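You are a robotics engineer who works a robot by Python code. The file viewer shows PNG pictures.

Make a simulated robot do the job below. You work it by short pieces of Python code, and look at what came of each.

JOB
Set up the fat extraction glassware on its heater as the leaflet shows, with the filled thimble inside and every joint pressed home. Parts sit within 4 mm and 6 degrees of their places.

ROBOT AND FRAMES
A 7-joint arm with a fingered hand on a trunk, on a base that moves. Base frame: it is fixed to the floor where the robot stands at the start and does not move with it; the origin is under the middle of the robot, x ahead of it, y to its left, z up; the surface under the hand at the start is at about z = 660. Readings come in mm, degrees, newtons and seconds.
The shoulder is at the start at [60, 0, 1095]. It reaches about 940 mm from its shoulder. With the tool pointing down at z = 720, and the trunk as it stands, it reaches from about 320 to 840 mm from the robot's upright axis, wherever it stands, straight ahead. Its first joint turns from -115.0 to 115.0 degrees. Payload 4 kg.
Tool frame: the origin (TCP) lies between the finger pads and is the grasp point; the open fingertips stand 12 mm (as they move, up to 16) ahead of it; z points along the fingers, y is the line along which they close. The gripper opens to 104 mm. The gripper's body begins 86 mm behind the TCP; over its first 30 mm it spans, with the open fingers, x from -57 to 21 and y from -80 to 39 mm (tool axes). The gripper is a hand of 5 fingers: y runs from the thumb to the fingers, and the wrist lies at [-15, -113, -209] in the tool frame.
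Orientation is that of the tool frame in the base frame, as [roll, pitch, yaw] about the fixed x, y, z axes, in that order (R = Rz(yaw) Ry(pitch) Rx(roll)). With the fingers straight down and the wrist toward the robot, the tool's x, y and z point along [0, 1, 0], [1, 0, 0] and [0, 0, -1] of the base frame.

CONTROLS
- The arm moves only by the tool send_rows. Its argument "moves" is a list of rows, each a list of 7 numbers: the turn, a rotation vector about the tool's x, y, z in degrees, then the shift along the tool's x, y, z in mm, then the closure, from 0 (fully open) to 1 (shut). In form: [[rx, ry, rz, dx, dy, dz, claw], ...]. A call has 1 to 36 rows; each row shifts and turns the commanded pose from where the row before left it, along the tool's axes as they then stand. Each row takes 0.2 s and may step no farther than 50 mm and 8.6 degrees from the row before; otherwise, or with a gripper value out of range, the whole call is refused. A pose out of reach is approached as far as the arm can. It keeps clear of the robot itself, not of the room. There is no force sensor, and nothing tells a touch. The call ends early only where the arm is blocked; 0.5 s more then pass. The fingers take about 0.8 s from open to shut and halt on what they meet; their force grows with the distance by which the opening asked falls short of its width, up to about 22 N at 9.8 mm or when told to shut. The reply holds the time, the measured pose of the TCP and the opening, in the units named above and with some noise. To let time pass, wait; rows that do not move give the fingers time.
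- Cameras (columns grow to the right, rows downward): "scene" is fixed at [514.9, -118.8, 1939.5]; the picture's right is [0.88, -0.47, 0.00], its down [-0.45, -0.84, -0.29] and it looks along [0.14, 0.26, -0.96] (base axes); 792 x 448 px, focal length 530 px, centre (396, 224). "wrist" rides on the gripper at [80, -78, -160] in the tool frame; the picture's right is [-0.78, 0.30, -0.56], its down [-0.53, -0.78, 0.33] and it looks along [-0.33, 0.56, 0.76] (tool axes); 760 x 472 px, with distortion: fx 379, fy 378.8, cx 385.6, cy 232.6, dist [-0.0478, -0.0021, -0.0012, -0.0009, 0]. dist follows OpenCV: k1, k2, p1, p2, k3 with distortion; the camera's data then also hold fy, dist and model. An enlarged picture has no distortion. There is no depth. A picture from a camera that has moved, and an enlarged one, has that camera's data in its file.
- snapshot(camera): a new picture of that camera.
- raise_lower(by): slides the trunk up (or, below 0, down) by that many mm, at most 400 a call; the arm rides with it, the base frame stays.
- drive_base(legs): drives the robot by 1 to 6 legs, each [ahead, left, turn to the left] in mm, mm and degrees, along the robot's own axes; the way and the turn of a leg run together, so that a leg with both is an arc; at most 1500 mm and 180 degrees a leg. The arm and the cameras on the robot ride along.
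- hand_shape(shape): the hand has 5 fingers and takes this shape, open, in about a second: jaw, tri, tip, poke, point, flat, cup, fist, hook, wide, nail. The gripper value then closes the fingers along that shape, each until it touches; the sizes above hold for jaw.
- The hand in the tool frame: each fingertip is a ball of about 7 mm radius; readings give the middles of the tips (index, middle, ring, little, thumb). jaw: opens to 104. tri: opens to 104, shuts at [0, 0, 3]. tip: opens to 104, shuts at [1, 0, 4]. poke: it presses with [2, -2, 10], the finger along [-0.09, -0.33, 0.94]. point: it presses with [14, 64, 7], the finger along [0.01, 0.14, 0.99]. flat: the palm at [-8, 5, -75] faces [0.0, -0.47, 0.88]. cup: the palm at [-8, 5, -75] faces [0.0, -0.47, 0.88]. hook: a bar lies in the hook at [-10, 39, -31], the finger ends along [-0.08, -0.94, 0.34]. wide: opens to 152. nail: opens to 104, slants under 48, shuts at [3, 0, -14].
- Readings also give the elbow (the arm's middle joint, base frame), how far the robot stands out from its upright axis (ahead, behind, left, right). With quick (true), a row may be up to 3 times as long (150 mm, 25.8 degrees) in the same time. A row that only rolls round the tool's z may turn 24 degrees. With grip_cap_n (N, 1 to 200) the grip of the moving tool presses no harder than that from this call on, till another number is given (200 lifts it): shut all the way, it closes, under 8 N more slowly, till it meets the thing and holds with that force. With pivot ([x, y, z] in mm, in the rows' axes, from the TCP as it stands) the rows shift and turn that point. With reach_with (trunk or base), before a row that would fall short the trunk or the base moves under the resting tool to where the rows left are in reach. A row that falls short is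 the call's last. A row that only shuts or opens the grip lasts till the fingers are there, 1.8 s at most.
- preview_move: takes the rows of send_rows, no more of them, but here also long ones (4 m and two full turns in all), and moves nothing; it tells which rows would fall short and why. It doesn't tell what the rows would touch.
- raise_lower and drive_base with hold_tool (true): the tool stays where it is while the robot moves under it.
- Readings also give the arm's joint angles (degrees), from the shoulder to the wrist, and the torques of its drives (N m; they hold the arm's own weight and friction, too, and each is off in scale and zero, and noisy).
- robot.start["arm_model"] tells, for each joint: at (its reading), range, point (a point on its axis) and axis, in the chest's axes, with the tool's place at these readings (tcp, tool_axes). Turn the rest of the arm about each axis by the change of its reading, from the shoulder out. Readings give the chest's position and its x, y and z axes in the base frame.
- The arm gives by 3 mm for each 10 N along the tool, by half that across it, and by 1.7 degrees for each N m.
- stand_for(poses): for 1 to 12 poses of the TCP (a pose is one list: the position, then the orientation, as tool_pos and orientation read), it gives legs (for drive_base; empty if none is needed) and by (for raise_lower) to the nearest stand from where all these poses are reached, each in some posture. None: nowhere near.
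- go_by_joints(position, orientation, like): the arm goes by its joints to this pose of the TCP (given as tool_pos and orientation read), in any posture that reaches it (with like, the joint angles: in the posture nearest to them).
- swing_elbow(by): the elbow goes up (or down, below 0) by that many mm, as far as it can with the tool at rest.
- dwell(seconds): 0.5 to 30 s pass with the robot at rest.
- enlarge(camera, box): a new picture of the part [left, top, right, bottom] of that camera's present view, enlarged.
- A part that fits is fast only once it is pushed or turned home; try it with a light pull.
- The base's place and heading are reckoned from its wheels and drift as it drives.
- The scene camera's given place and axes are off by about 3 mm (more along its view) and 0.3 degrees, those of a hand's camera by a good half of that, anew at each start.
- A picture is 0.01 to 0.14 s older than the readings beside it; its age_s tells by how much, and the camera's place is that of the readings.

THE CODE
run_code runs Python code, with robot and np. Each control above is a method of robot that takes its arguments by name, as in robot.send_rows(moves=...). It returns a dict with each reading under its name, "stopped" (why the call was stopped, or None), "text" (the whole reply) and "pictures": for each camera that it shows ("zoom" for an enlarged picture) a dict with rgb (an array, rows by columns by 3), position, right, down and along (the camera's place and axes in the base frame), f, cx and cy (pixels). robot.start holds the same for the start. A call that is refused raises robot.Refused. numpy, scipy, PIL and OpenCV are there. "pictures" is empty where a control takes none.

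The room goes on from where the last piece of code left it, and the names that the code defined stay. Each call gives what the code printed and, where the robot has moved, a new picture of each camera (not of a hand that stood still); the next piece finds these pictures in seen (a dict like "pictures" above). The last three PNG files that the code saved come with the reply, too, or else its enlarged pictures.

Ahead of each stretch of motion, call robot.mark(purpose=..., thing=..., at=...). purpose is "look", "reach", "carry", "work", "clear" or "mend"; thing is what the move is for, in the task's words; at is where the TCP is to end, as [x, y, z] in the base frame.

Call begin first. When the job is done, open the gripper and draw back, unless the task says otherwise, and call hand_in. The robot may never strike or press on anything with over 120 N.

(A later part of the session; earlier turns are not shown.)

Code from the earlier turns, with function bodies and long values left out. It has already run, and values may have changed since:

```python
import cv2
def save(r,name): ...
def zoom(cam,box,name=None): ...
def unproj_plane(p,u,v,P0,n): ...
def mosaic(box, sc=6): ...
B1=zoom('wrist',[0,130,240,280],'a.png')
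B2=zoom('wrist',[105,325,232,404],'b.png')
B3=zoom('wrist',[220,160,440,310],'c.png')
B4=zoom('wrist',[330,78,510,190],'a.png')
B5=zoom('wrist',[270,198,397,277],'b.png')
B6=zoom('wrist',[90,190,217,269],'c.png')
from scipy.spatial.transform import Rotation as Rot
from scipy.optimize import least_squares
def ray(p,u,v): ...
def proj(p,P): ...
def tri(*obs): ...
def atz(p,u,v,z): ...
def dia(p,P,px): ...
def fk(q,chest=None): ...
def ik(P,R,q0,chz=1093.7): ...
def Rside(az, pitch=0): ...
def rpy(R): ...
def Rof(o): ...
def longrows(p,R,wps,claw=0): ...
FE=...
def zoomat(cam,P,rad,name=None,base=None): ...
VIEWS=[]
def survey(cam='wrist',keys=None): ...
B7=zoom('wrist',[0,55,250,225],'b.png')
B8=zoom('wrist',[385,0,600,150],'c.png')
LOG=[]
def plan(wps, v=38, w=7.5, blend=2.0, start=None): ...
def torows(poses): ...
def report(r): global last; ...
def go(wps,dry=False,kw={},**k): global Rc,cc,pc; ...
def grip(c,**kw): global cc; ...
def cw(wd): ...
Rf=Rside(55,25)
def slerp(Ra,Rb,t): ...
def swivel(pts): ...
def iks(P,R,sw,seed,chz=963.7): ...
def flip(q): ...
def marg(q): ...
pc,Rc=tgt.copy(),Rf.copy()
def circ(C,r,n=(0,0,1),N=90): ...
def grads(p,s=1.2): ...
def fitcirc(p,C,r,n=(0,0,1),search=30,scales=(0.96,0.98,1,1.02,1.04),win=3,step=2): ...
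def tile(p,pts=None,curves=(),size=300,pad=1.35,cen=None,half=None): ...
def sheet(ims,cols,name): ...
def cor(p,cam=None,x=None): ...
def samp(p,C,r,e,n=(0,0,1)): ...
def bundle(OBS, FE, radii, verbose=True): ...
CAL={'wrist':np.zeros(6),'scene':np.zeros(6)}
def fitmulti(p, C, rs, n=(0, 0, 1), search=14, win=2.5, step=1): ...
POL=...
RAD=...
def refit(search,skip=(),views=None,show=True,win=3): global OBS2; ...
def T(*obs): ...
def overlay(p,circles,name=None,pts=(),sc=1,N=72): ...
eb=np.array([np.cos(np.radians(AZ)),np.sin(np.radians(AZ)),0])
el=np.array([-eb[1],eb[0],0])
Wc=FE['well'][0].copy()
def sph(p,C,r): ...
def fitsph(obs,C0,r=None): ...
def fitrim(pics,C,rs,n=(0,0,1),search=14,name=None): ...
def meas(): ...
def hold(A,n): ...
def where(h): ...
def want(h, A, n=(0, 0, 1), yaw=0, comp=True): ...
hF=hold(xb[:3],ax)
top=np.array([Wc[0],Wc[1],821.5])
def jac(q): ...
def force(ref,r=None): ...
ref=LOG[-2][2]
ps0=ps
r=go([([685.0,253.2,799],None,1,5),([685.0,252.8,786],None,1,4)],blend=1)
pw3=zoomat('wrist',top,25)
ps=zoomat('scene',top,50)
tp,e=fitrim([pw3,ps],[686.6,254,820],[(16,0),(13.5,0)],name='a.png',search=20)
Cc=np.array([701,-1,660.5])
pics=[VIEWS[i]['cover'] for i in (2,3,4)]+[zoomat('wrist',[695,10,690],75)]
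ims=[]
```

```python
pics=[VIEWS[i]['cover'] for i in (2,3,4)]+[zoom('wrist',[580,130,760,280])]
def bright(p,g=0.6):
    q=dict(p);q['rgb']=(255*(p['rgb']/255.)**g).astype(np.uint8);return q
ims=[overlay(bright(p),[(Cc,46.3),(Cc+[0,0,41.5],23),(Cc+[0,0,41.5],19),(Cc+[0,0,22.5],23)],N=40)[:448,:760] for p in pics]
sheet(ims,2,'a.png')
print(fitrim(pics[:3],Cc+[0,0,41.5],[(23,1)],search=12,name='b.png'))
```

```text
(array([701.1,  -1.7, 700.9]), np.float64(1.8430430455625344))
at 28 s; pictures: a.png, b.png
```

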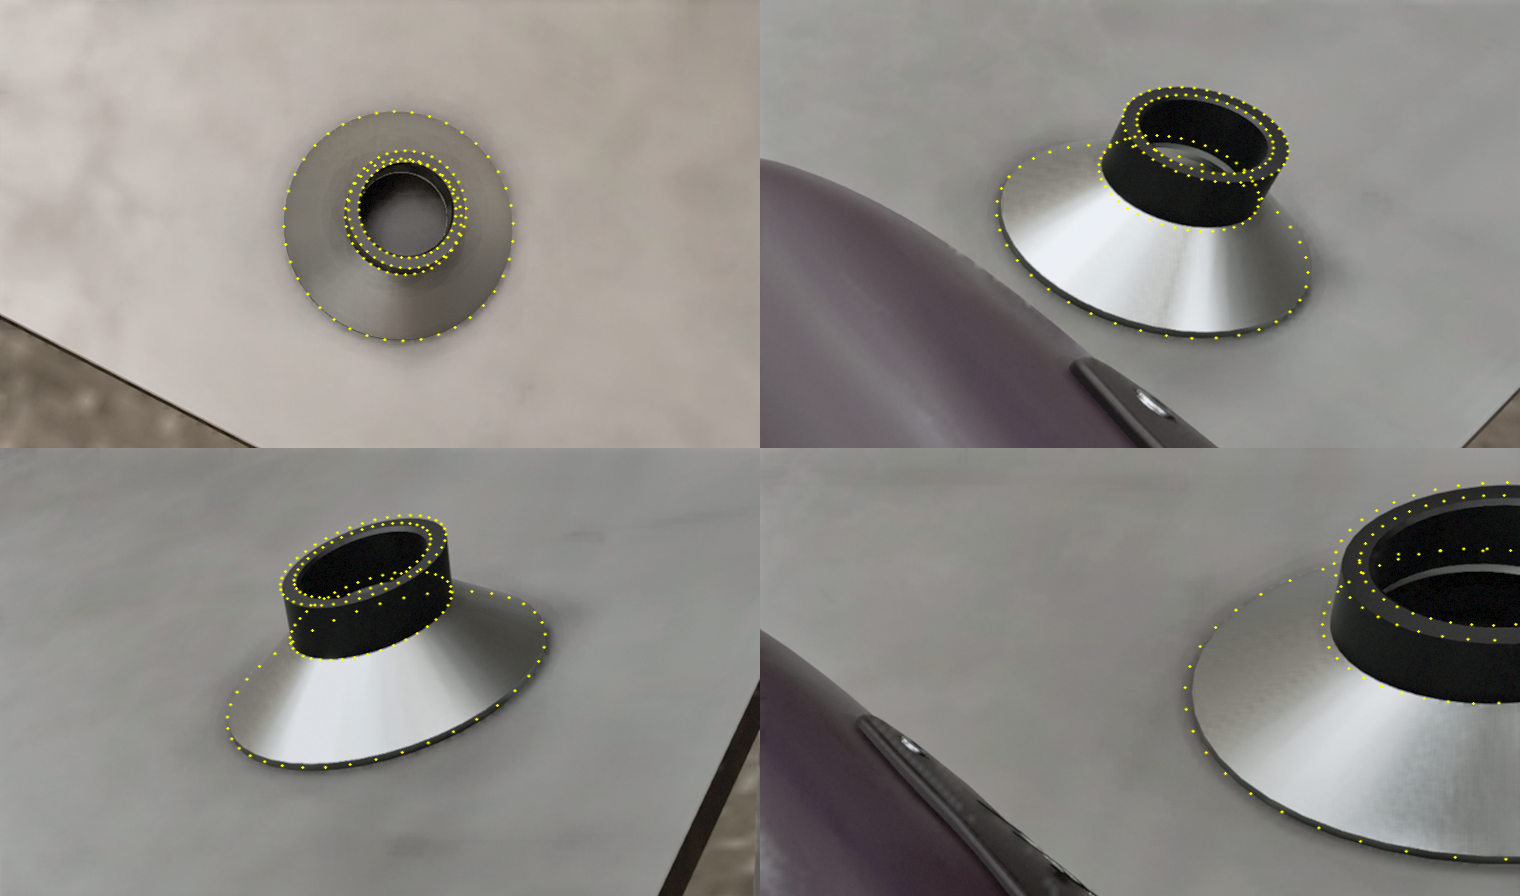

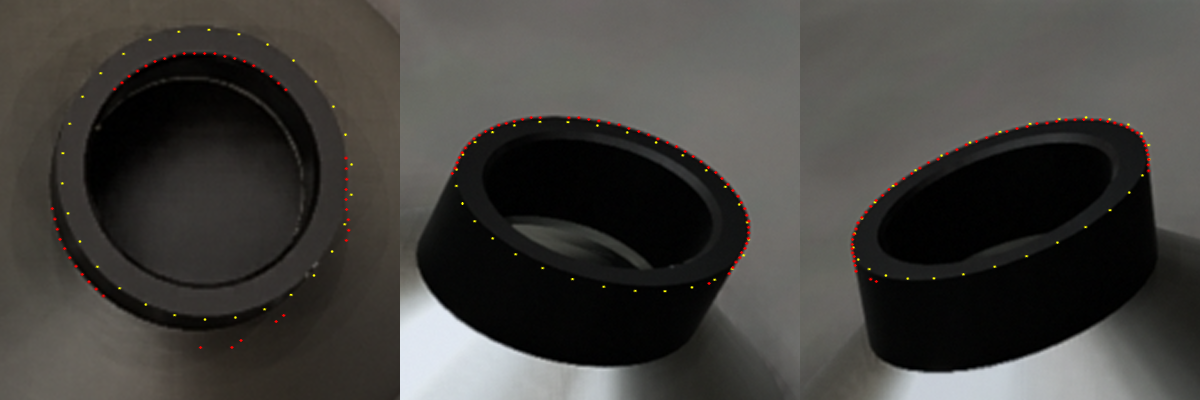

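```python
robot.mark(purpose='clear',thing='flask',at=[650,200,830])
r=go([([685.0,253.0,798],None,1,8)],blend=0.5)
r=grip(cw(60))
Rcv=Rside(35,52);hz=np.array([np.cos(np.radians(35)),np.sin(np.radians(35)),0])
Cv=np.array([701.2,-1.2,693.2]);Gc=Cv+Rcv@[0,1,-3.3]
robot.mark(purpose='reach',thing='cover',at=list(map(float,Gc)))
r=go([(pc-Rf[:,2]*45+[0,0,5],Rf,cw(64),25),([655,90,815],slerp(Rf,Rcv,0.6),cw(74),36),(Gc-Rcv[:,2]*35+[0,0,15],Rcv,cw(74),32)])
FE['ftop']=(np.array([686.6,253.7,820.3]),16)
v=survey(keys=['cover','well','ftop']);vs=survey('scene',keys=['well','ftop']);print(v.keys())
overlay(bright(zoomat('wrist',Cv,60)),[(Cv-[0,0,33],46),(Cv+[0,0,8.1],23),(Cv-[0,0,10],23)],'a.png')
overlay(zoomat('scene',Wc+[0,0,20],50),[(Wc,50),FE['ftop']],'b.png',sc=1.5);
```

```text
t 28.9 stopped None pos [687.1 254.3 798.7] err [2.1 1.3 0.7] rot err [-0.05, -0.17, 0.27] w 22.6 q [15.3, 66.0, 49.2, 98.4, 14.7, -45.9, 21.3] tau [2.17, -15.68, 3.65, -3.14, -0.02, -0.99, -0.17]
t 30.5 stopped None pos [685.4 253.2 797.9] err [ 0.4  0.2 -0.1] rot err [-0.07, 0.12, -0.18] w 59.7 q [15.3, 65.9, 49.2, 98.5, 15.0, -46.1, 21.3] tau [0.41, -16.55, 5.11, -3.49, -0.68, -0.87, -0.11]
[[9.5, 36.6, 4.3], [-8.9, 36.8, 4.1], [-25.1, -6.6, -57.1], [-37.0, -8.9, -61.6], [0.2, -38.5, 3.0]]
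t 33.9 stopped None pos [684.7 -16.5 739.7] err [ 2.2 -1.   1.3] rot err [0.0, -0.0, 0.1] w 73.5 q [23.8, 53.3, 30.4, 100.8, 44.1, -34.3, 0.9] tau [0.09, -17.01, 2.89, -4.33, -0.35, -0.9, -0.12]
dict_keys(['cam', 'base', 'cover'])
at 34 s; pictures: scene, wrist, a.png, b.png
```

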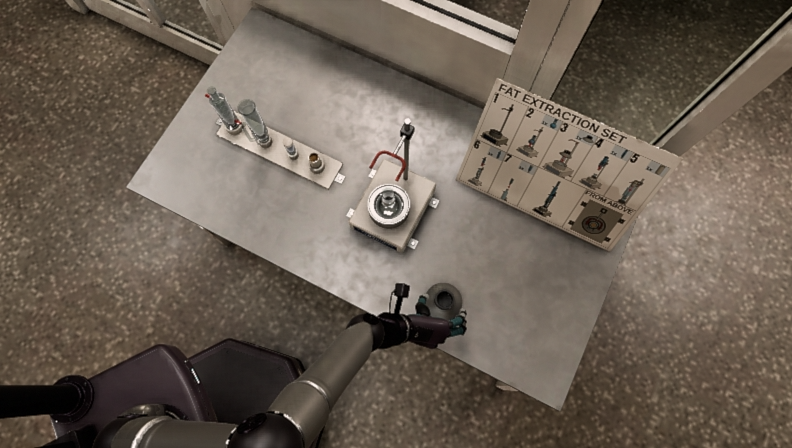

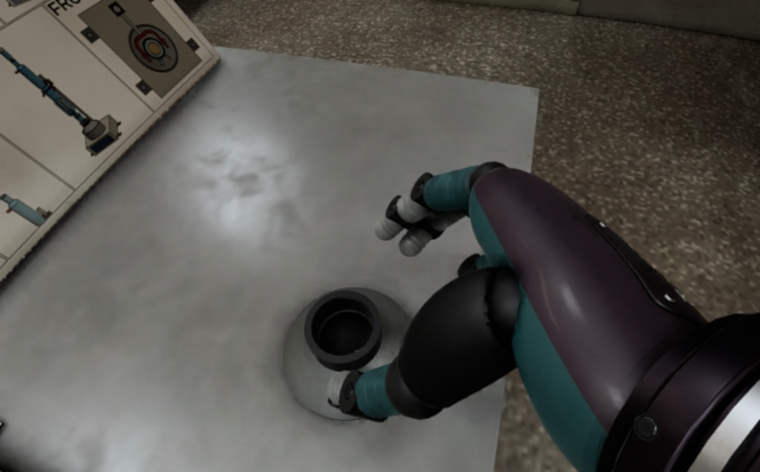

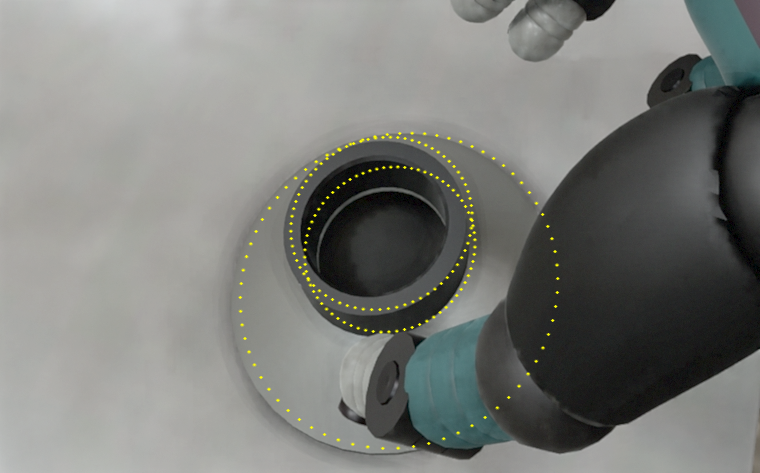

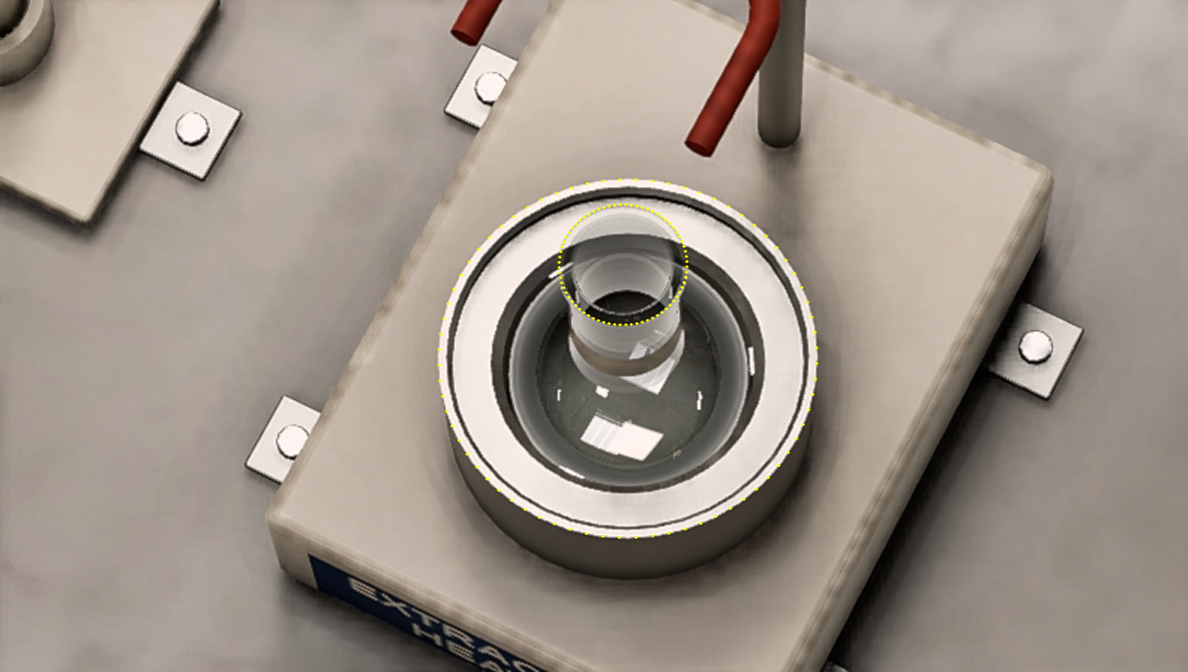

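```python
E=np.array([np.array(r['tool_pos'])-p for p,R,r in LOG]);ER=np.array([Rot.from_matrix(Rof(r['orientation'])@R.T).as_rotvec(degrees=True) for p,R,r in LOG])
free=[i for i in range(len(LOG)) if abs(E[i,2])<2]
print(E[free].mean(0),E[free].std(0),np.round(ER[free].mean(0),2).tolist(),np.round(ER[free].std(0),2).tolist())
BIAS=E[free].mean(0)
def repose(p,P,R):
    pm,Rm=meas();D=R@Rm.T;q=dict(p);q['position']=P+D@(p['position']-pm)
    for k in('right','down','along'): q[k]=D@p[k]
    return q
p=bright(zoomat('wrist',Cv,60))
cs=[(Cv-[0,0,33],46),(Cv+[0,0,8.1],23),(Cv-[0,0,10],23)]
overlay(repose(p,pc+BIAS,Rc),cs,'a.png')
for p_,R_,r_ in LOG:
    f,Rk,_=fk(r_['joint angles'],[0,0,0]);A=np.array(r_['chest axes']).T;f=A@f+r_['chest position']
    print(np.array(r_['tool_pos'])-p_,f-p_,r_['chest position'],r_['robot x, y, heading'])
```

```text
[ 0.9 -0.8  0.2] [0.8 1.  0.8] [0.0, 0.01, -0.05] [0.07, 0.14, 0.14]
[-0.6 -0.4  1.5] [-0.3 -1.9  1.7] [1.6, 0.9, 966.0] [0.7, -3.2, 0.3]
[ 0.9 -1.3  0.1] [-0.7 -1.3  2.3] [1.3, 1.0, 964.9] [0.7, -3.2, 0.3]
[ 1.4 -0.2 -0.6] [-0.5 -1.7  1.3] [1.5, 1.3, 964.9] [0.7, -3.2, 0.3]
[ 1.4 -0.4 -0.7] [ 0.1 -2.3  1.4] [1.4, 1.3, 964.9] [0.7, -3.2, 0.3]
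[ 0.5 -2.8 -0.2] [-0.4 -2.7  1.2] [1.6, 0.8, 965.4] [0.7, -3.2, 0.3]
[ 0.1 -1.3  0.2] [-0.5 -2.2  2.1] [1.6, 0.8, 965.1] [0.7, -3.2, 0.3]
[ 0.8 -0.9  1.1] [ 0.3 -2.4  4.4] [1.1, 0.7, 965.2] [0.7, -3.2, 0.3]
[0.9 0.1 6.1] [ 0.9 -0.5  7.7] [1.2, 1.5, 964.5] [0.7, -3.2, 0.3]
[ 1.1 -0.8 -1.1] [-0.4 -2.8 -0.2] [1.3, -0.0, 964.5] [0.7, -3.2, 0.3]
[ 1.1 -2.2 -0. ] [-1.4 -2.7  1.4] [0.9, -0.3, 964.8] [0.7, -3.2, 0.3]
[ 0.6  0.1 11.1] [ 0.3 -1.8 10.4] [0.6, -0.7, 963.8] [0.7, -3.2, 0.3]
[2.1 1.3 0.7] [-0.2 -1.4  1.1] [1.4, 0.5, 964.3] [0.7, -3.2, 0.3]
[ 0.4  0.2 -0.1] [ 0.1 -2.5  1.5] [1.8, 0.3, 964.6] [0.7, -3.2, 0.3]
[ 2.2 -1.   1.3] [-0.2 -2.2  2. ] [1.8, -0.0, 963.9] [0.7, -3.2, 0.3]
at 34 s; pictures: a.png
```

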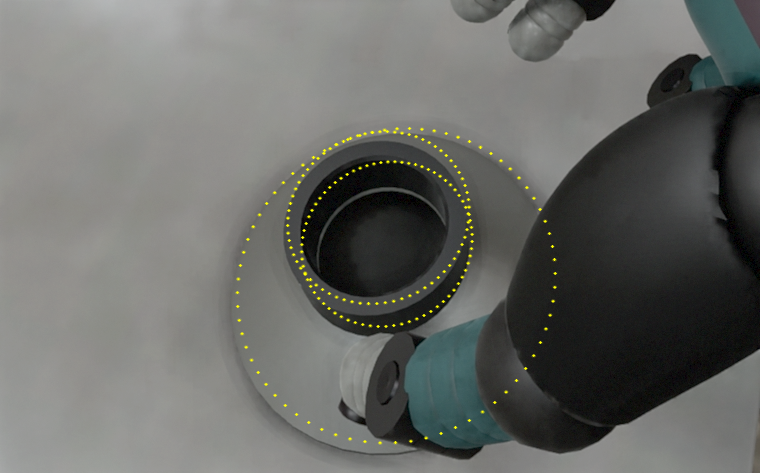

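```python
for p_,R_,r_ in LOG:
    if 'wrist' not in r_['pictures']: print('none');continue
    w=r_['pictures']['wrist'];Rm=Rof(r_['orientation']);M=np.c_[w['right'],w['down'],w['along']]
    print(np.round(Rm.T@(w['position']-r_['tool_pos']),2),np.round(Rot.from_matrix(Rm.T@M).as_rotvec(degrees=True),2).tolist(),'| cmd',R_.T@(w['position']-p_-BIAS),np.round(Rot.from_matrix(R_.T@M).as_rotvec(degrees=True),2).tolist(),w['age_s'])
print(w['position'],p['position'])
```

```text
none
none
none
none
none
none
none
none
none
none
none
none
none
none
Traceback (most recent call last):
  File "code38", line 6, in <module>
    print(w['position'],p['position'])
          ^
NameError: name 'w' is not defined
at 34 s; pictures: none, as the robot has not moved
```

```python
for vi,li in [(3,0),(4,1),(5,2),(6,4),(7,13)]:
    p_,R_,r_=LOG[li];w=VIEWS[vi]['base'];Rm=Rof(r_['orientation']);M=np.c_[w['right'],w['down'],w['along']]
    print(Rm.T@(w['position']-r_['tool_pos']),np.round(Rot.from_matrix(Rm.T@M).as_rotvec(degrees=True),2).tolist(),'| cmd',R_.T@(w['position']-p_-BIAS),np.round(Rot.from_matrix(R_.T@M).as_rotvec(degrees=True),2).tolist(),w['age_s'])
print(w['position'],p['position'],seen['wrist']['position'])
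```

```text
[  79.7  -76.2 -159.5] [-38.67, 38.34, 143.47] | cmd [  79.8  -77.6 -161.1] [-38.38, 38.35, 143.55] 0.049
[  80.8  -78.2 -160. ] [-38.62, 38.41, 143.64] | cmd [  80.8  -78.2 -160.1] [-38.78, 38.57, 143.81] 0.037
[  81.7  -78.  -160.5] [-38.55, 38.36, 143.82] | cmd [  81.7  -78.1 -159.2] [-38.74, 38.42, 143.84] 0.045
[  80.9  -77.4 -159.4] [-38.65, 38.36, 143.68] | cmd [  80.2  -76.7 -160.7] [-38.85, 38.42, 143.69] 0.038
[  80.1  -79.4 -160.5] [-38.63, 38.48, 143.67] | cmd [  81.4  -78.5 -160.9] [-38.57, 38.41, 143.61] 0.047
[609.8  27.9 915.5] [609.8  27.9 915.5] [609.8  27.9 915.5]
at 34 s; pictures: none, as the robot has not moved
```

```python
MT=np.array([80.3,-77.9,-160.0]);MR=Rot.from_rotvec([-38.62,38.39,143.66],degrees=True).as_matrix()
def Mof(w):
    M=np.c_[w['right'],w['down'],w['along']];U,_,Vt=np.linalg.svd(M);return U@Vt
def est(w,r_,p_=None,R_=None,wc=1.5):
    Rs=[Mof(w)@MR.T,Rof(r_['orientation'])];wt=[1,1]
    if p_ is not None: Rs.append(R_);wt.append(0.7)
    R=Rot.from_matrix(Rs).mean(weights=wt).as_matrix()
    Ps=[w['position']-R@MT,np.array(r_['tool_pos'])];wt=[1,1]
    if p_ is not None: Ps.append(p_+BIAS);wt.append(wc)
    return np.average(Ps,0,wt),R
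def setpose(p,P,R):
    p['position']=P+R@MT;p['right'],p['down'],p['along']=(R@MR).T;return p
for vi,li in [(3,0),(4,1),(5,2),(6,4),(7,13)]:
    p_,R_,r_=LOG[li];P,R=est(VIEWS[vi]['base'],r_,p_,R_)
    for k,p in VIEWS[vi].items():
        if k!='cam': setpose(p,P,R)
P,R=est(VIEWS[0]['base'],robot.start)
for k,p in VIEWS[0].items():
    if k!='cam': setpose(p,P,R)
for p in (B1,B2,B3,B4,B5,B6): setpose(p,P,R)
for k,p in VIEWS[1].items():
    if k!='cam': setpose(p,P+[0.2,0.2,-130.2],R)
for p in (B7,B8): setpose(p,P+[0.2,0.2,-130.2],R)
FE['cover']=(np.array([701.2,-1.2,701.3]),23)
for k in ('rod','boltBL','boltFL'): POL.pop(k,None)
POL['cover']=[1,-1];RAD['cover',0]=23;RAD['cover',1]=18
_fm=fitmulti
refit(14,skip=[(0,'cover'),(1,'cover'),(0,'flask'),(1,'flask'),(3,'extr'),(4,'boltR'),(3,'boltR'),(5,'boltR'),(6,'boltR'),(6,'flask'),(5,'extr'),(6,'extr')],win=3)
print(sorted({o[:2] for o in OBS2}))
```

```text
[(0, 'boltR'), (0, 'extr'), (0, 'thim'), (0, 'tube'), (0, 'well'), (1, 'boltR'), (1, 'thim'), (1, 'tube'), (1, 'well'), (2, 'boltR'), (2, 'cover'), (2, 'extr'), (2, 'flask'), (2, 'thim'), (2, 'tube'), (2, 'well'), (3, 'cover'), (3, 'flask'), (3, 'thim'), (3, 'tube'), (3, 'well'), (4, 'cover'), (4, 'extr'), (4, 'flask'), (4, 'thim'), (4, 'tube'), (4, 'well'), (5, 'cover'), (5, 'flask'), (5, 'thim'), (5, 'tube'), (5, 'well'), (6, 'cover'), (6, 'well'), (7, 'cover'), (8, 'well')]
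at 34 s; pictures: a.png, b.png
```

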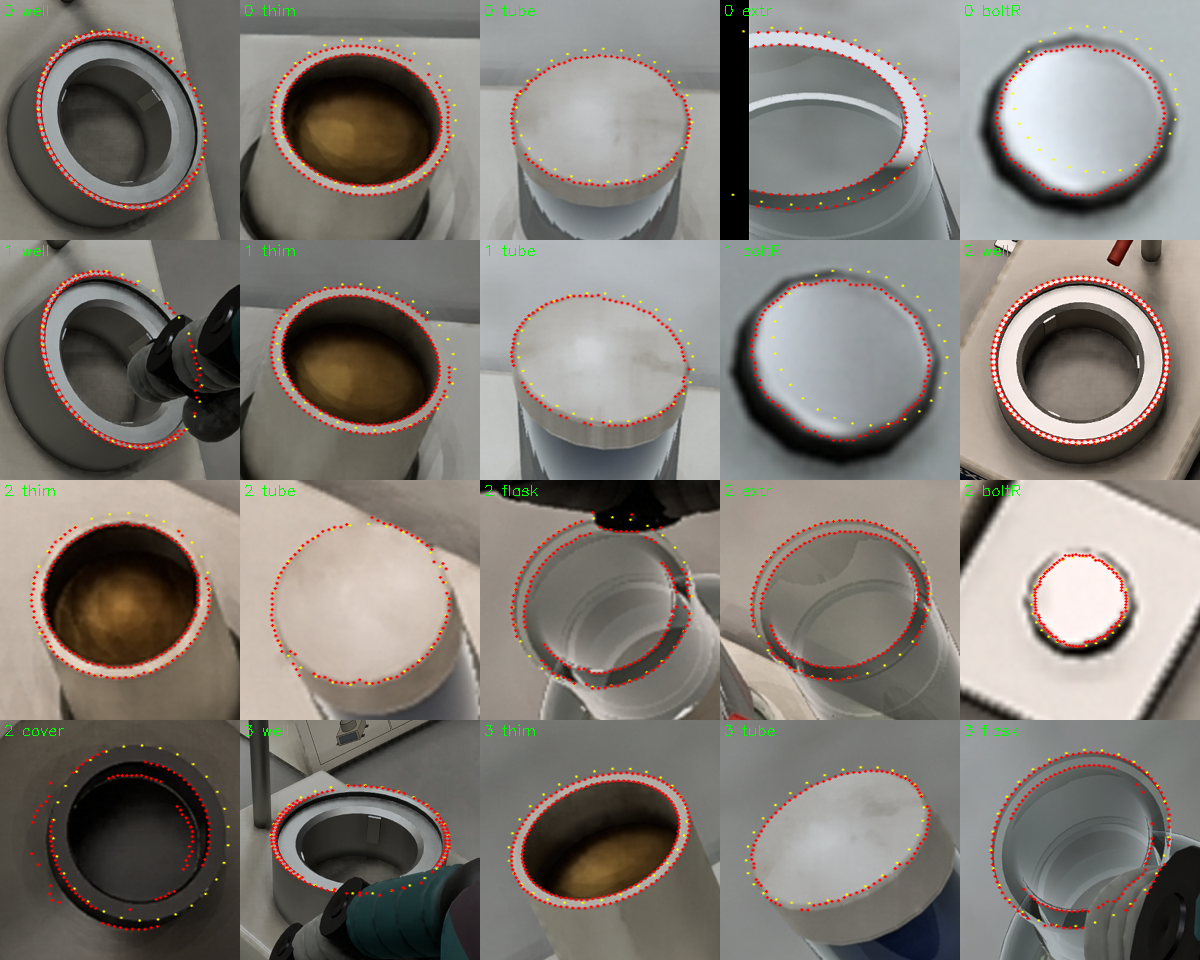

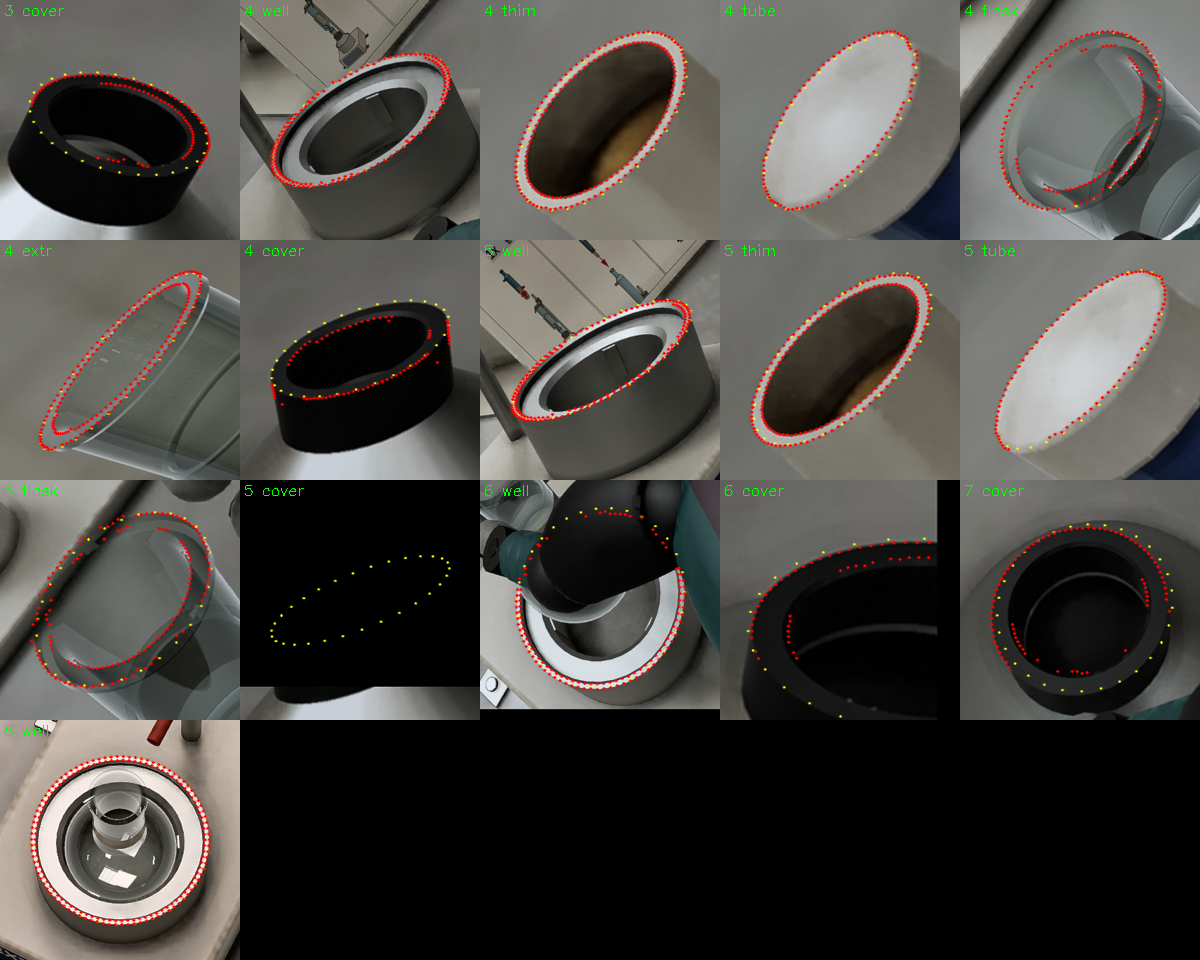

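```python
def bundle(OBS,FE,radii,sp=0.5,sr=0.06):
    OBS={o:e for o,e in OBS.items() if len(e)>=8}
    ks=sorted({o[1] for o in OBS});rk=sorted({o[1:] for o in OBS});vs=sorted({o[0] for o in OBS if VIEWS[o[0]]['cam']=='wrist'})
    x0=np.r_[CAL['wrist'],CAL['scene'],np.zeros(6*len(vs)),np.concatenate([FE[k][0] for k in ks]),[radii[k] for k in rk]]
    o1=12+6*len(vs);o2=o1+3*len(ks)
    def parts(x):
        out={};cc_={}
        for o,e in OBS.items():
            v=VIEWS[o[0]];k=o[1]
            if o[0] not in cc_:
                c=x[6:12] if v['cam']=='scene' else x[:6]+x[12+6*vs.index(o[0]):18+6*vs.index(o[0])]
                cc_[o[0]]=cor(v['base'],v['cam'],c)
            p=dict(v[k]);p.update({a:cc_[o[0]][a] for a in('position','right','down','along')})
            j=o1+3*ks.index(k);out[o]=samp(p,x[j:j+3],x[o2+rk.index(o[1:])],e)
        return out
    def f(x,c):
        rs=[np.sign(s)*c*np.sqrt(2*(np.sqrt(1+(s/c)**2)-1))*0.2 for s in parts(x).values()]
        return np.concatenate(rs+[x[:3]/1.5,x[3:6]/0.2,x[6:9]/np.array([3,3,6]),x[9:12]/0.3,(x[12:o1].reshape(-1,6)/([sp]*3+[sr]*3)).ravel()])
    s=least_squares(f,x0,x_scale='jac',max_nfev=15,args=(8,));s=least_squares(f,s.x,x_scale='jac',max_nfev=20,args=(1,));x=s.x
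    CAL['wrist']=x[:6].copy();CAL['scene']=x[6:12].copy()
    sd=np.sqrt(np.diag(np.linalg.inv(s.jac.T@s.jac)))
    for i,k in enumerate(rk): radii[k]=float(x[o2+i])
    for i,k in enumerate(ks): FE[k]=(x[o1+3*i:o1+3*i+3].copy(),radii.get((k,0),FE[k][1]))
    print('wrist',np.round(x[:6],2).tolist(),np.round(sd[:6],2).tolist());print('scene',np.round(x[6:12],2).tolist())
    for i,vv in enumerate(vs): print(' view',vv,np.round(x[12+6*i:18+6*i],2).tolist())
    for i,k in enumerate(ks): print(k,FE[k][0],sd[o1+3*i:o1+3*i+3],[round(radii[q],2) for q in rk if q[0]==k])
    print({o:round(float(np.median(np.abs(s))),1) for o,s in parts(x).items() if np.median(np.abs(s))>0.8})
    return x
POL['cover']=[0,1];RAD['cover',0]=22.7;RAD['cover',1]=17.6
for v in VIEWS:
    if 'cover' in v: v['cover']=bright(v['cover'],0.5)
SK=[(0,'cover'),(1,'cover'),(5,'cover'),(0,'flask'),(1,'flask'),(3,'extr'),(4,'boltR'),(3,'boltR'),(5,'boltR'),(6,'boltR'),(6,'flask'),(5,'extr'),(6,'extr')]
refit(14,skip=SK,win=3)
GOOD={o:e for o,e in OBS2.items() if o not in[(3,'flask',1),(4,'flask',1),(5,'flask',1),(5,'flask',0),(3,'well',1),(4,'well',1),(5,'well',1)]}
x=bundle(GOOD,FE,RAD)
```

```text
wrist [-0.02, 0.21, 1.54, 0.06, 0.06, -0.07] [0.62, 0.83, 1.02, 0.07, 0.08, 0.08]
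scene [1.44, -0.54, 5.79, -0.1, -0.31, -0.5]
 view 0 [0.07, -0.04, 0.38, 0.02, 0.01, -0.0]
 view 1 [0.22, -0.13, 0.37, -0.0, 0.03, 0.01]
 view 3 [-0.38, -0.08, -0.12, 0.0, -0.05, 0.03]
 view 4 [0.01, 0.48, -0.32, -0.03, -0.02, -0.07]
 view 5 [-0.03, 0.08, -0.1, -0.01, -0.01, -0.0]
 view 6 [-0.27, -0.25, -0.08, 0.02, 0.01, 0.03]
 view 7 [0.38, -0.03, 0.05, 0.0, 0.02, -0.01]
boltR [620.9 400.1 664.7] [1.3 0.7 1.2] [4.3]
cover [701.1  -0.5 701.2] [1.1 0.9 1.1] [22.86, 17.65]
extr [491.8 580.7 851.4] [1.2 0.6 0.8] [21.33, 18.11]
flask [423.3 366.9 768.6] [1.1 0.6 0.8] [16.18, 13.37]
thim [582.  454.6 727.3] [1.2 0.6 0.8] [13.5, 11.87]
tube [541.2 511.5 750.6] [1.2 0.6 0.8] [11.8]
well [687.7 253.9 749.3] [1.2 0.7 0.8] [50.02, 47.83]
{(1, 'tube', 0): 1.1, (2, 'flask', 0): 1.0, (2, 'cover', 0): 2.3, (2, 'cover', 1): 3.6, (3, 'tube', 0): 0.8, (3, 'cover', 0): 1.0, (3, 'cover', 1): 1.4, (4, 'cover', 1): 1.6, (5, 'tube', 0): 0.8, (6, 'cover', 0): 1.0, (6, 'cover', 1): 1.2, (7, 'cover', 1): 1.8}
at 34 s; pictures: a.png, b.png
```

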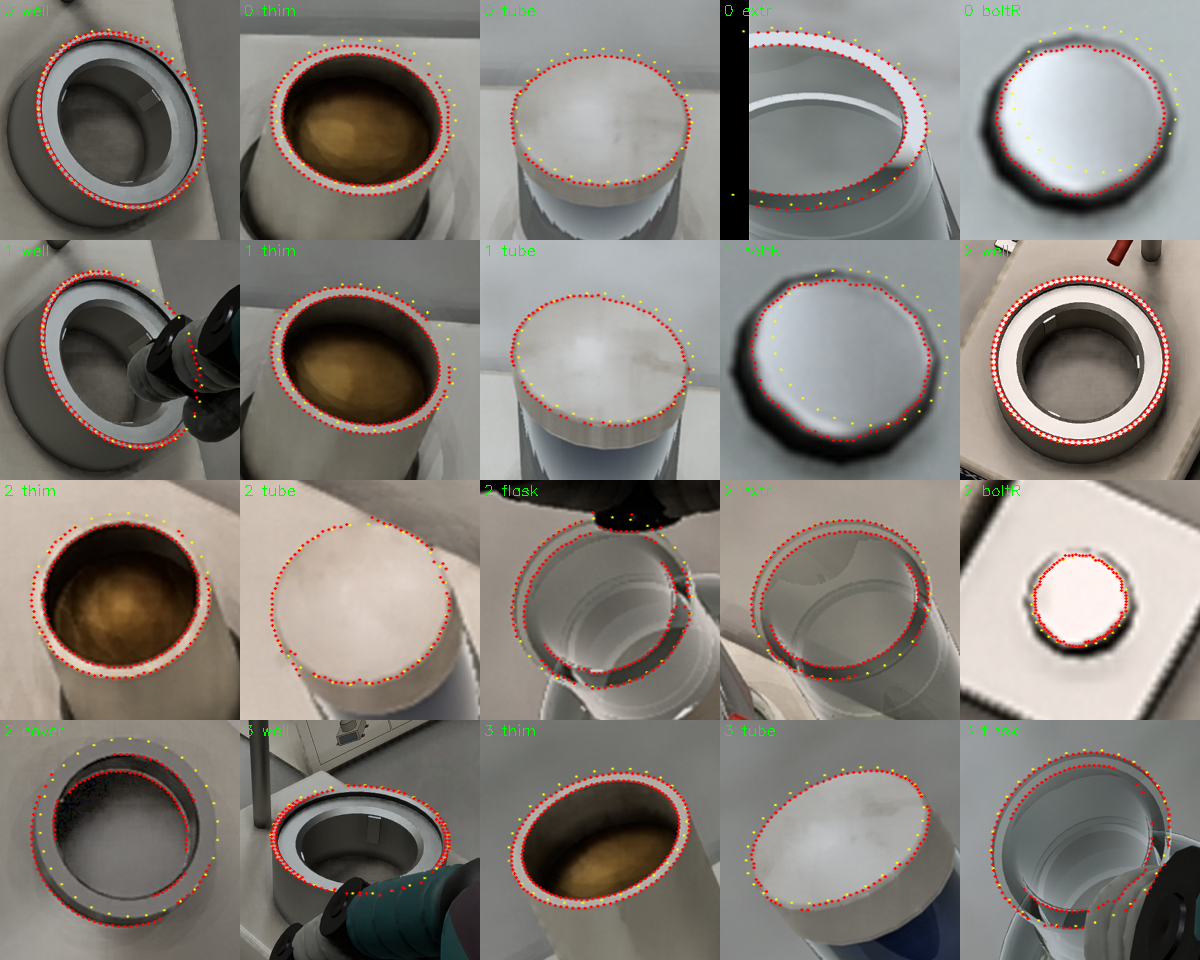

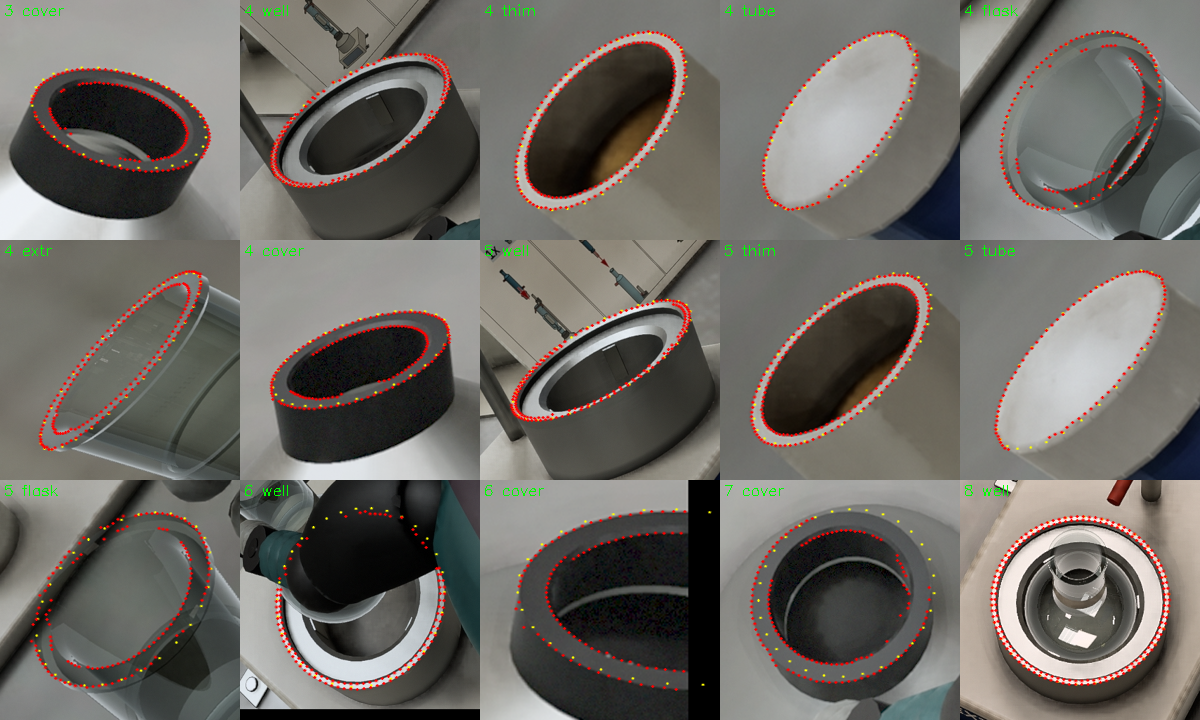

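```python
GOOD={o:e for o,e in GOOD.items() if o[:2]!=(2,'cover') and o!=(7,'cover',1)}
x=bundle(GOOD,FE,RAD)
Wc=FE['well'][0].copy()
Cv=FE['cover'][0]-[0,0,8.1];Gc=Cv+Rcv@[0,1,-3.3]-BIAS;print(Cv,Gc)
r=go([(Gc-Rcv[:,2]*6+[0,0,8],Rcv,cw(70),18),(Gc,Rcv,cw(68),8)],blend=1.5)
def W(P,rad,name=None,free=True):
    base=robot.snapshot(camera='wrist')['pictures']['wrist'];p=zoomat('wrist',P,rad,name,base)
    return None if p is None else setpose(p,*TP(free))
def TP(free=True):
    base=robot.snapshot(camera='wrist')['pictures']['wrist']
    return est(base,last,pc,Rc) if free else est(base,last)
cs=[(Cv-[0,0,33],46),(Cv+[0,0,8.1],23),(Cv-[0,0,10],23)]
overlay(bright(W(Cv,55)),cs,'a.png');overlay(bright(zoomat('scene',Cv,50)),cs,'b.png');
```

```text
wrist [0.24, 0.24, 0.9, -0.0, 0.02, -0.09] [0.64, 0.84, 1.03, 0.07, 0.08, 0.09]
scene [-0.26, 0.03, 4.18, -0.11, -0.27, -0.38]
 view 0 [0.1, -0.1, 0.31, 0.01, 0.02, 0.02]
 view 1 [0.19, -0.09, 0.32, -0.01, 0.03, 0.02]
 view 3 [-0.27, -0.03, -0.1, 0.01, -0.06, 0.01]
 view 4 [-0.08, 0.37, -0.25, -0.02, 0.01, -0.06]
 view 5 [0.06, 0.09, -0.24, -0.01, 0.0, 0.01]
 view 6 [-0.15, -0.2, 0.01, 0.02, -0.0, 0.0]
 view 7 [0.17, -0.01, 0.05, 0.0, 0.01, -0.0]
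boltR [620.2 400.  664.4] [1.3 0.7 1.2] [4.31]
cover [701.1  -0.5 700.9] [1.2 0.9 1.1] [22.92, 17.66]
extr [491.3 580.9 851.5] [1.2 0.6 0.8] [21.36, 18.13]
flask [422.4 366.7 769.2] [1.1 0.6 0.8] [16.16, 13.34]
thim [581.2 454.6 727.4] [1.2 0.6 0.8] [13.5, 11.87]
tube [540.5 511.6 750.7] [1.2 0.6 0.8] [11.81]
well [686.9 253.7 749.3] [1.2 0.7 0.8] [50.02, 47.85]
{(0, 'tube', 0): 0.8, (1, 'tube', 0): 1.2, (3, 'tube', 0): 0.8, (3, 'cover', 0): 1.0, (3, 'cover', 1): 1.3, (4, 'cover', 1): 1.4, (6, 'cover', 0): 1.3, (6, 'cover', 1): 1.1}
[701.1  -0.5 692.8] [699.   -1.7 695.3]
t 35.5 stopped None pos [698.2  -1.1 695.5] err [-0.8  0.6  0.2] rot err [-0.0, -0.0, 0.1] w 68.7 q [20.9, 61.0, 29.5, 95.5, 41.0, -36.8, 2.6] tau [0.67, -17.16, 2.95, -4.18, -0.52, -0.93, -0.06]
at 35 s; pictures: scene, wrist, a.png, b.png
```

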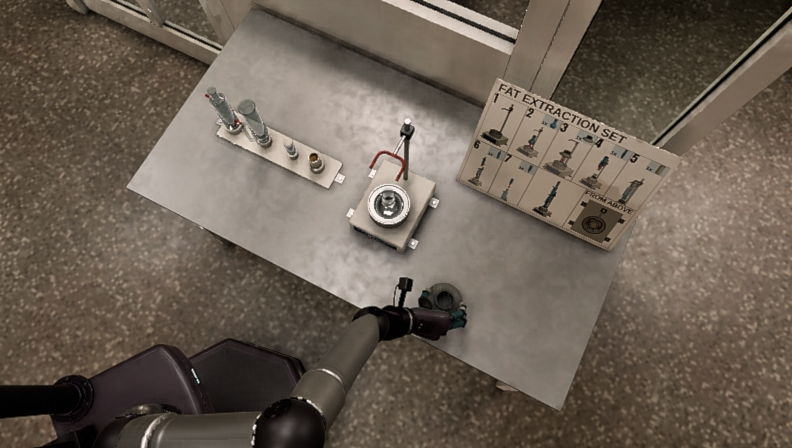

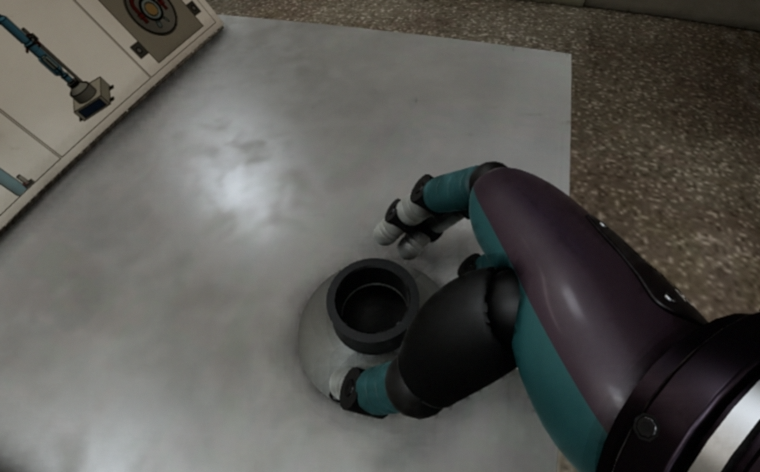

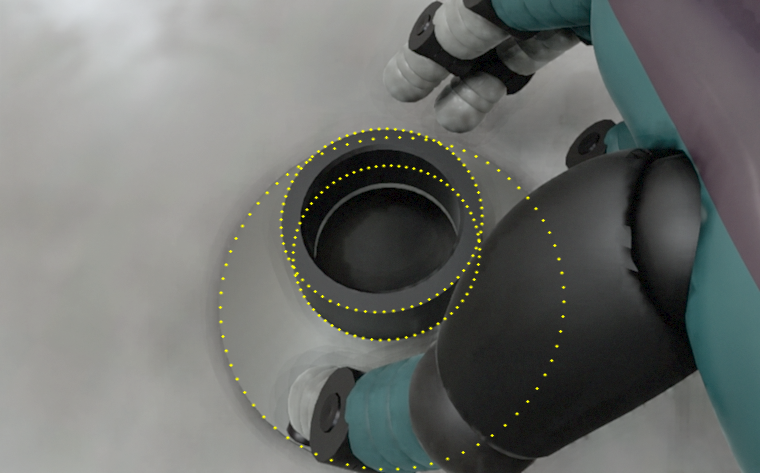

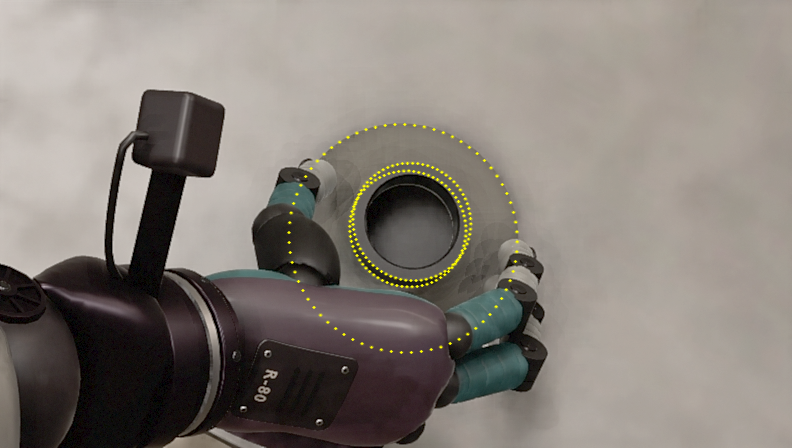

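```python
r=grip(1.0)
pgrip=bright(W(Cv,55));overlay(pgrip,cs,'a.png')
print(r['gripper_width'])
```

```text
t 37.1 stopped None pos [700.   -2.6 696.3] err [ 1.  -0.9  1. ] rot err [-0.06, -0.05, 0.14] w 39.7 q [20.9, 60.9, 29.6, 95.6, 41.1, -37.0, 2.6] tau [0.14, -16.51, 2.15, -3.41, -0.15, -0.61, -0.09]
[[9.3, 24.4, 4.6], [-8.3, 26.9, 3.1], [-25.0, -6.4, -57.9], [-35.1, -8.5, -64.0], [-0.4, -30.2, 3.1]]
39.7
at 37 s; pictures: scene, wrist, a.png
```

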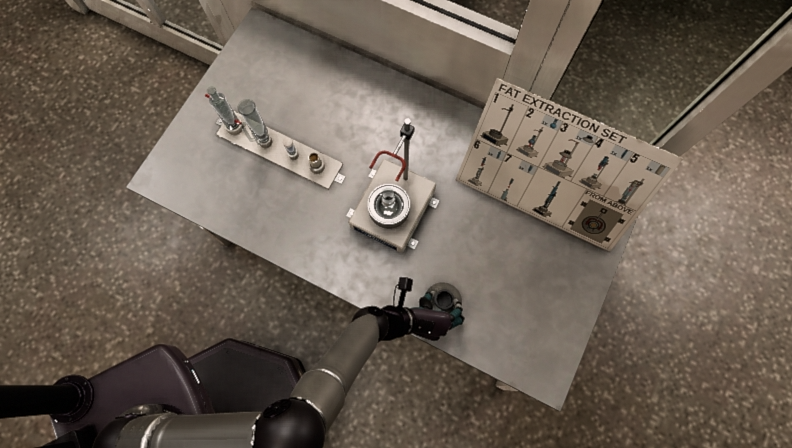

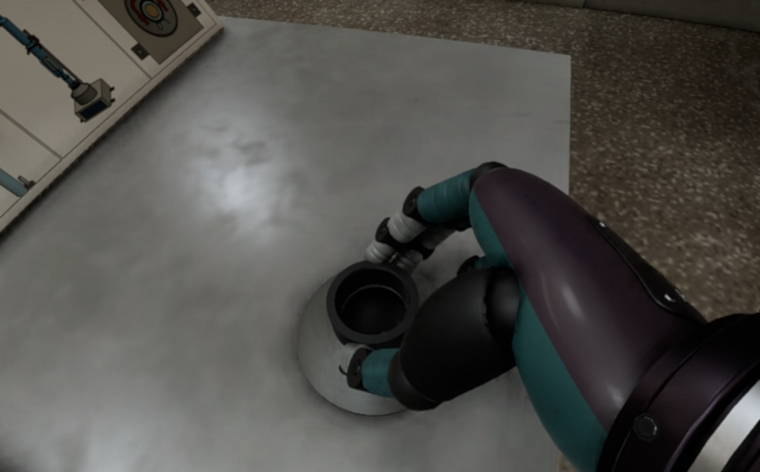

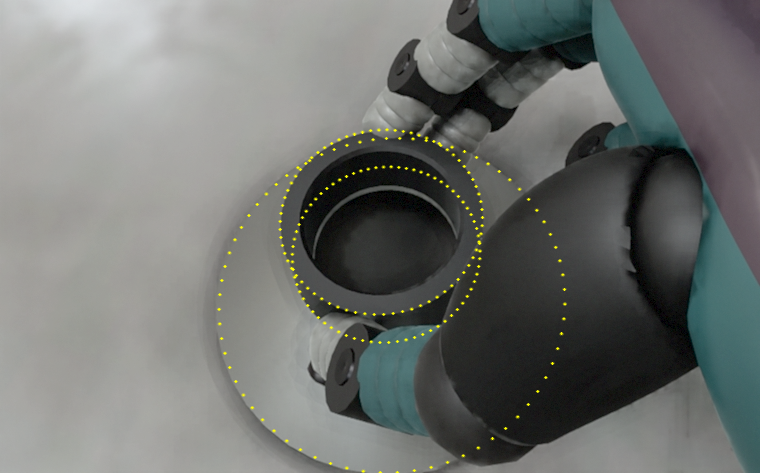

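```python
offc=Gc-FE['cover'][0]   # commanded TCP minus collar top centre
hov=np.array([Wc[0],Wc[1],871])+offc
robot.mark(purpose='carry',thing='cover',at=list(map(float,np.array([Wc[0],Wc[1],788])+offc)))
r=go([(Gc+[0,0,40],Rcv,1,20),(hov-el*110-eb*45+[0,0,0],Rcv,1,36),(hov-eb*12-el*25,Rcv,1,28),(hov,Rcv,1,14)])
print(r['fingertips'])
Ct=np.array([Wc[0],Wc[1],871]);cs=[(Ct,23),(Ct-[0,0,40],46),FE['ftop']]
pw=bright(W(Ct-[0,0,15],55));ps=bright(zoomat('scene',Ct-[0,0,20],50))
overlay(pw,cs,'a.png',sc=1.5);overlay(ps,cs,'b.png',sc=1.5);
```

```text
t 40.5 stopped None pos [686.5 254.2 865.3] err [ 1.7  1.7 -0. ] rot err [-0.12, 0.04, 0.04] w 35.2 q [-6.8, 47.4, 37.0, 84.3, 86.8, -54.1, -23.8] tau [0.08, -17.05, 2.91, -6.57, -0.77, -0.41, -0.09]
[[7.8, 24.2, 3.7], [-8.0, 24.9, 3.5], [-25.3, -3.4, -65.2], [-36.5, -6.0, -71.5], [0.3, -28.8, 3.1]]
at 40 s; pictures: scene, wrist, a.png, b.png
```

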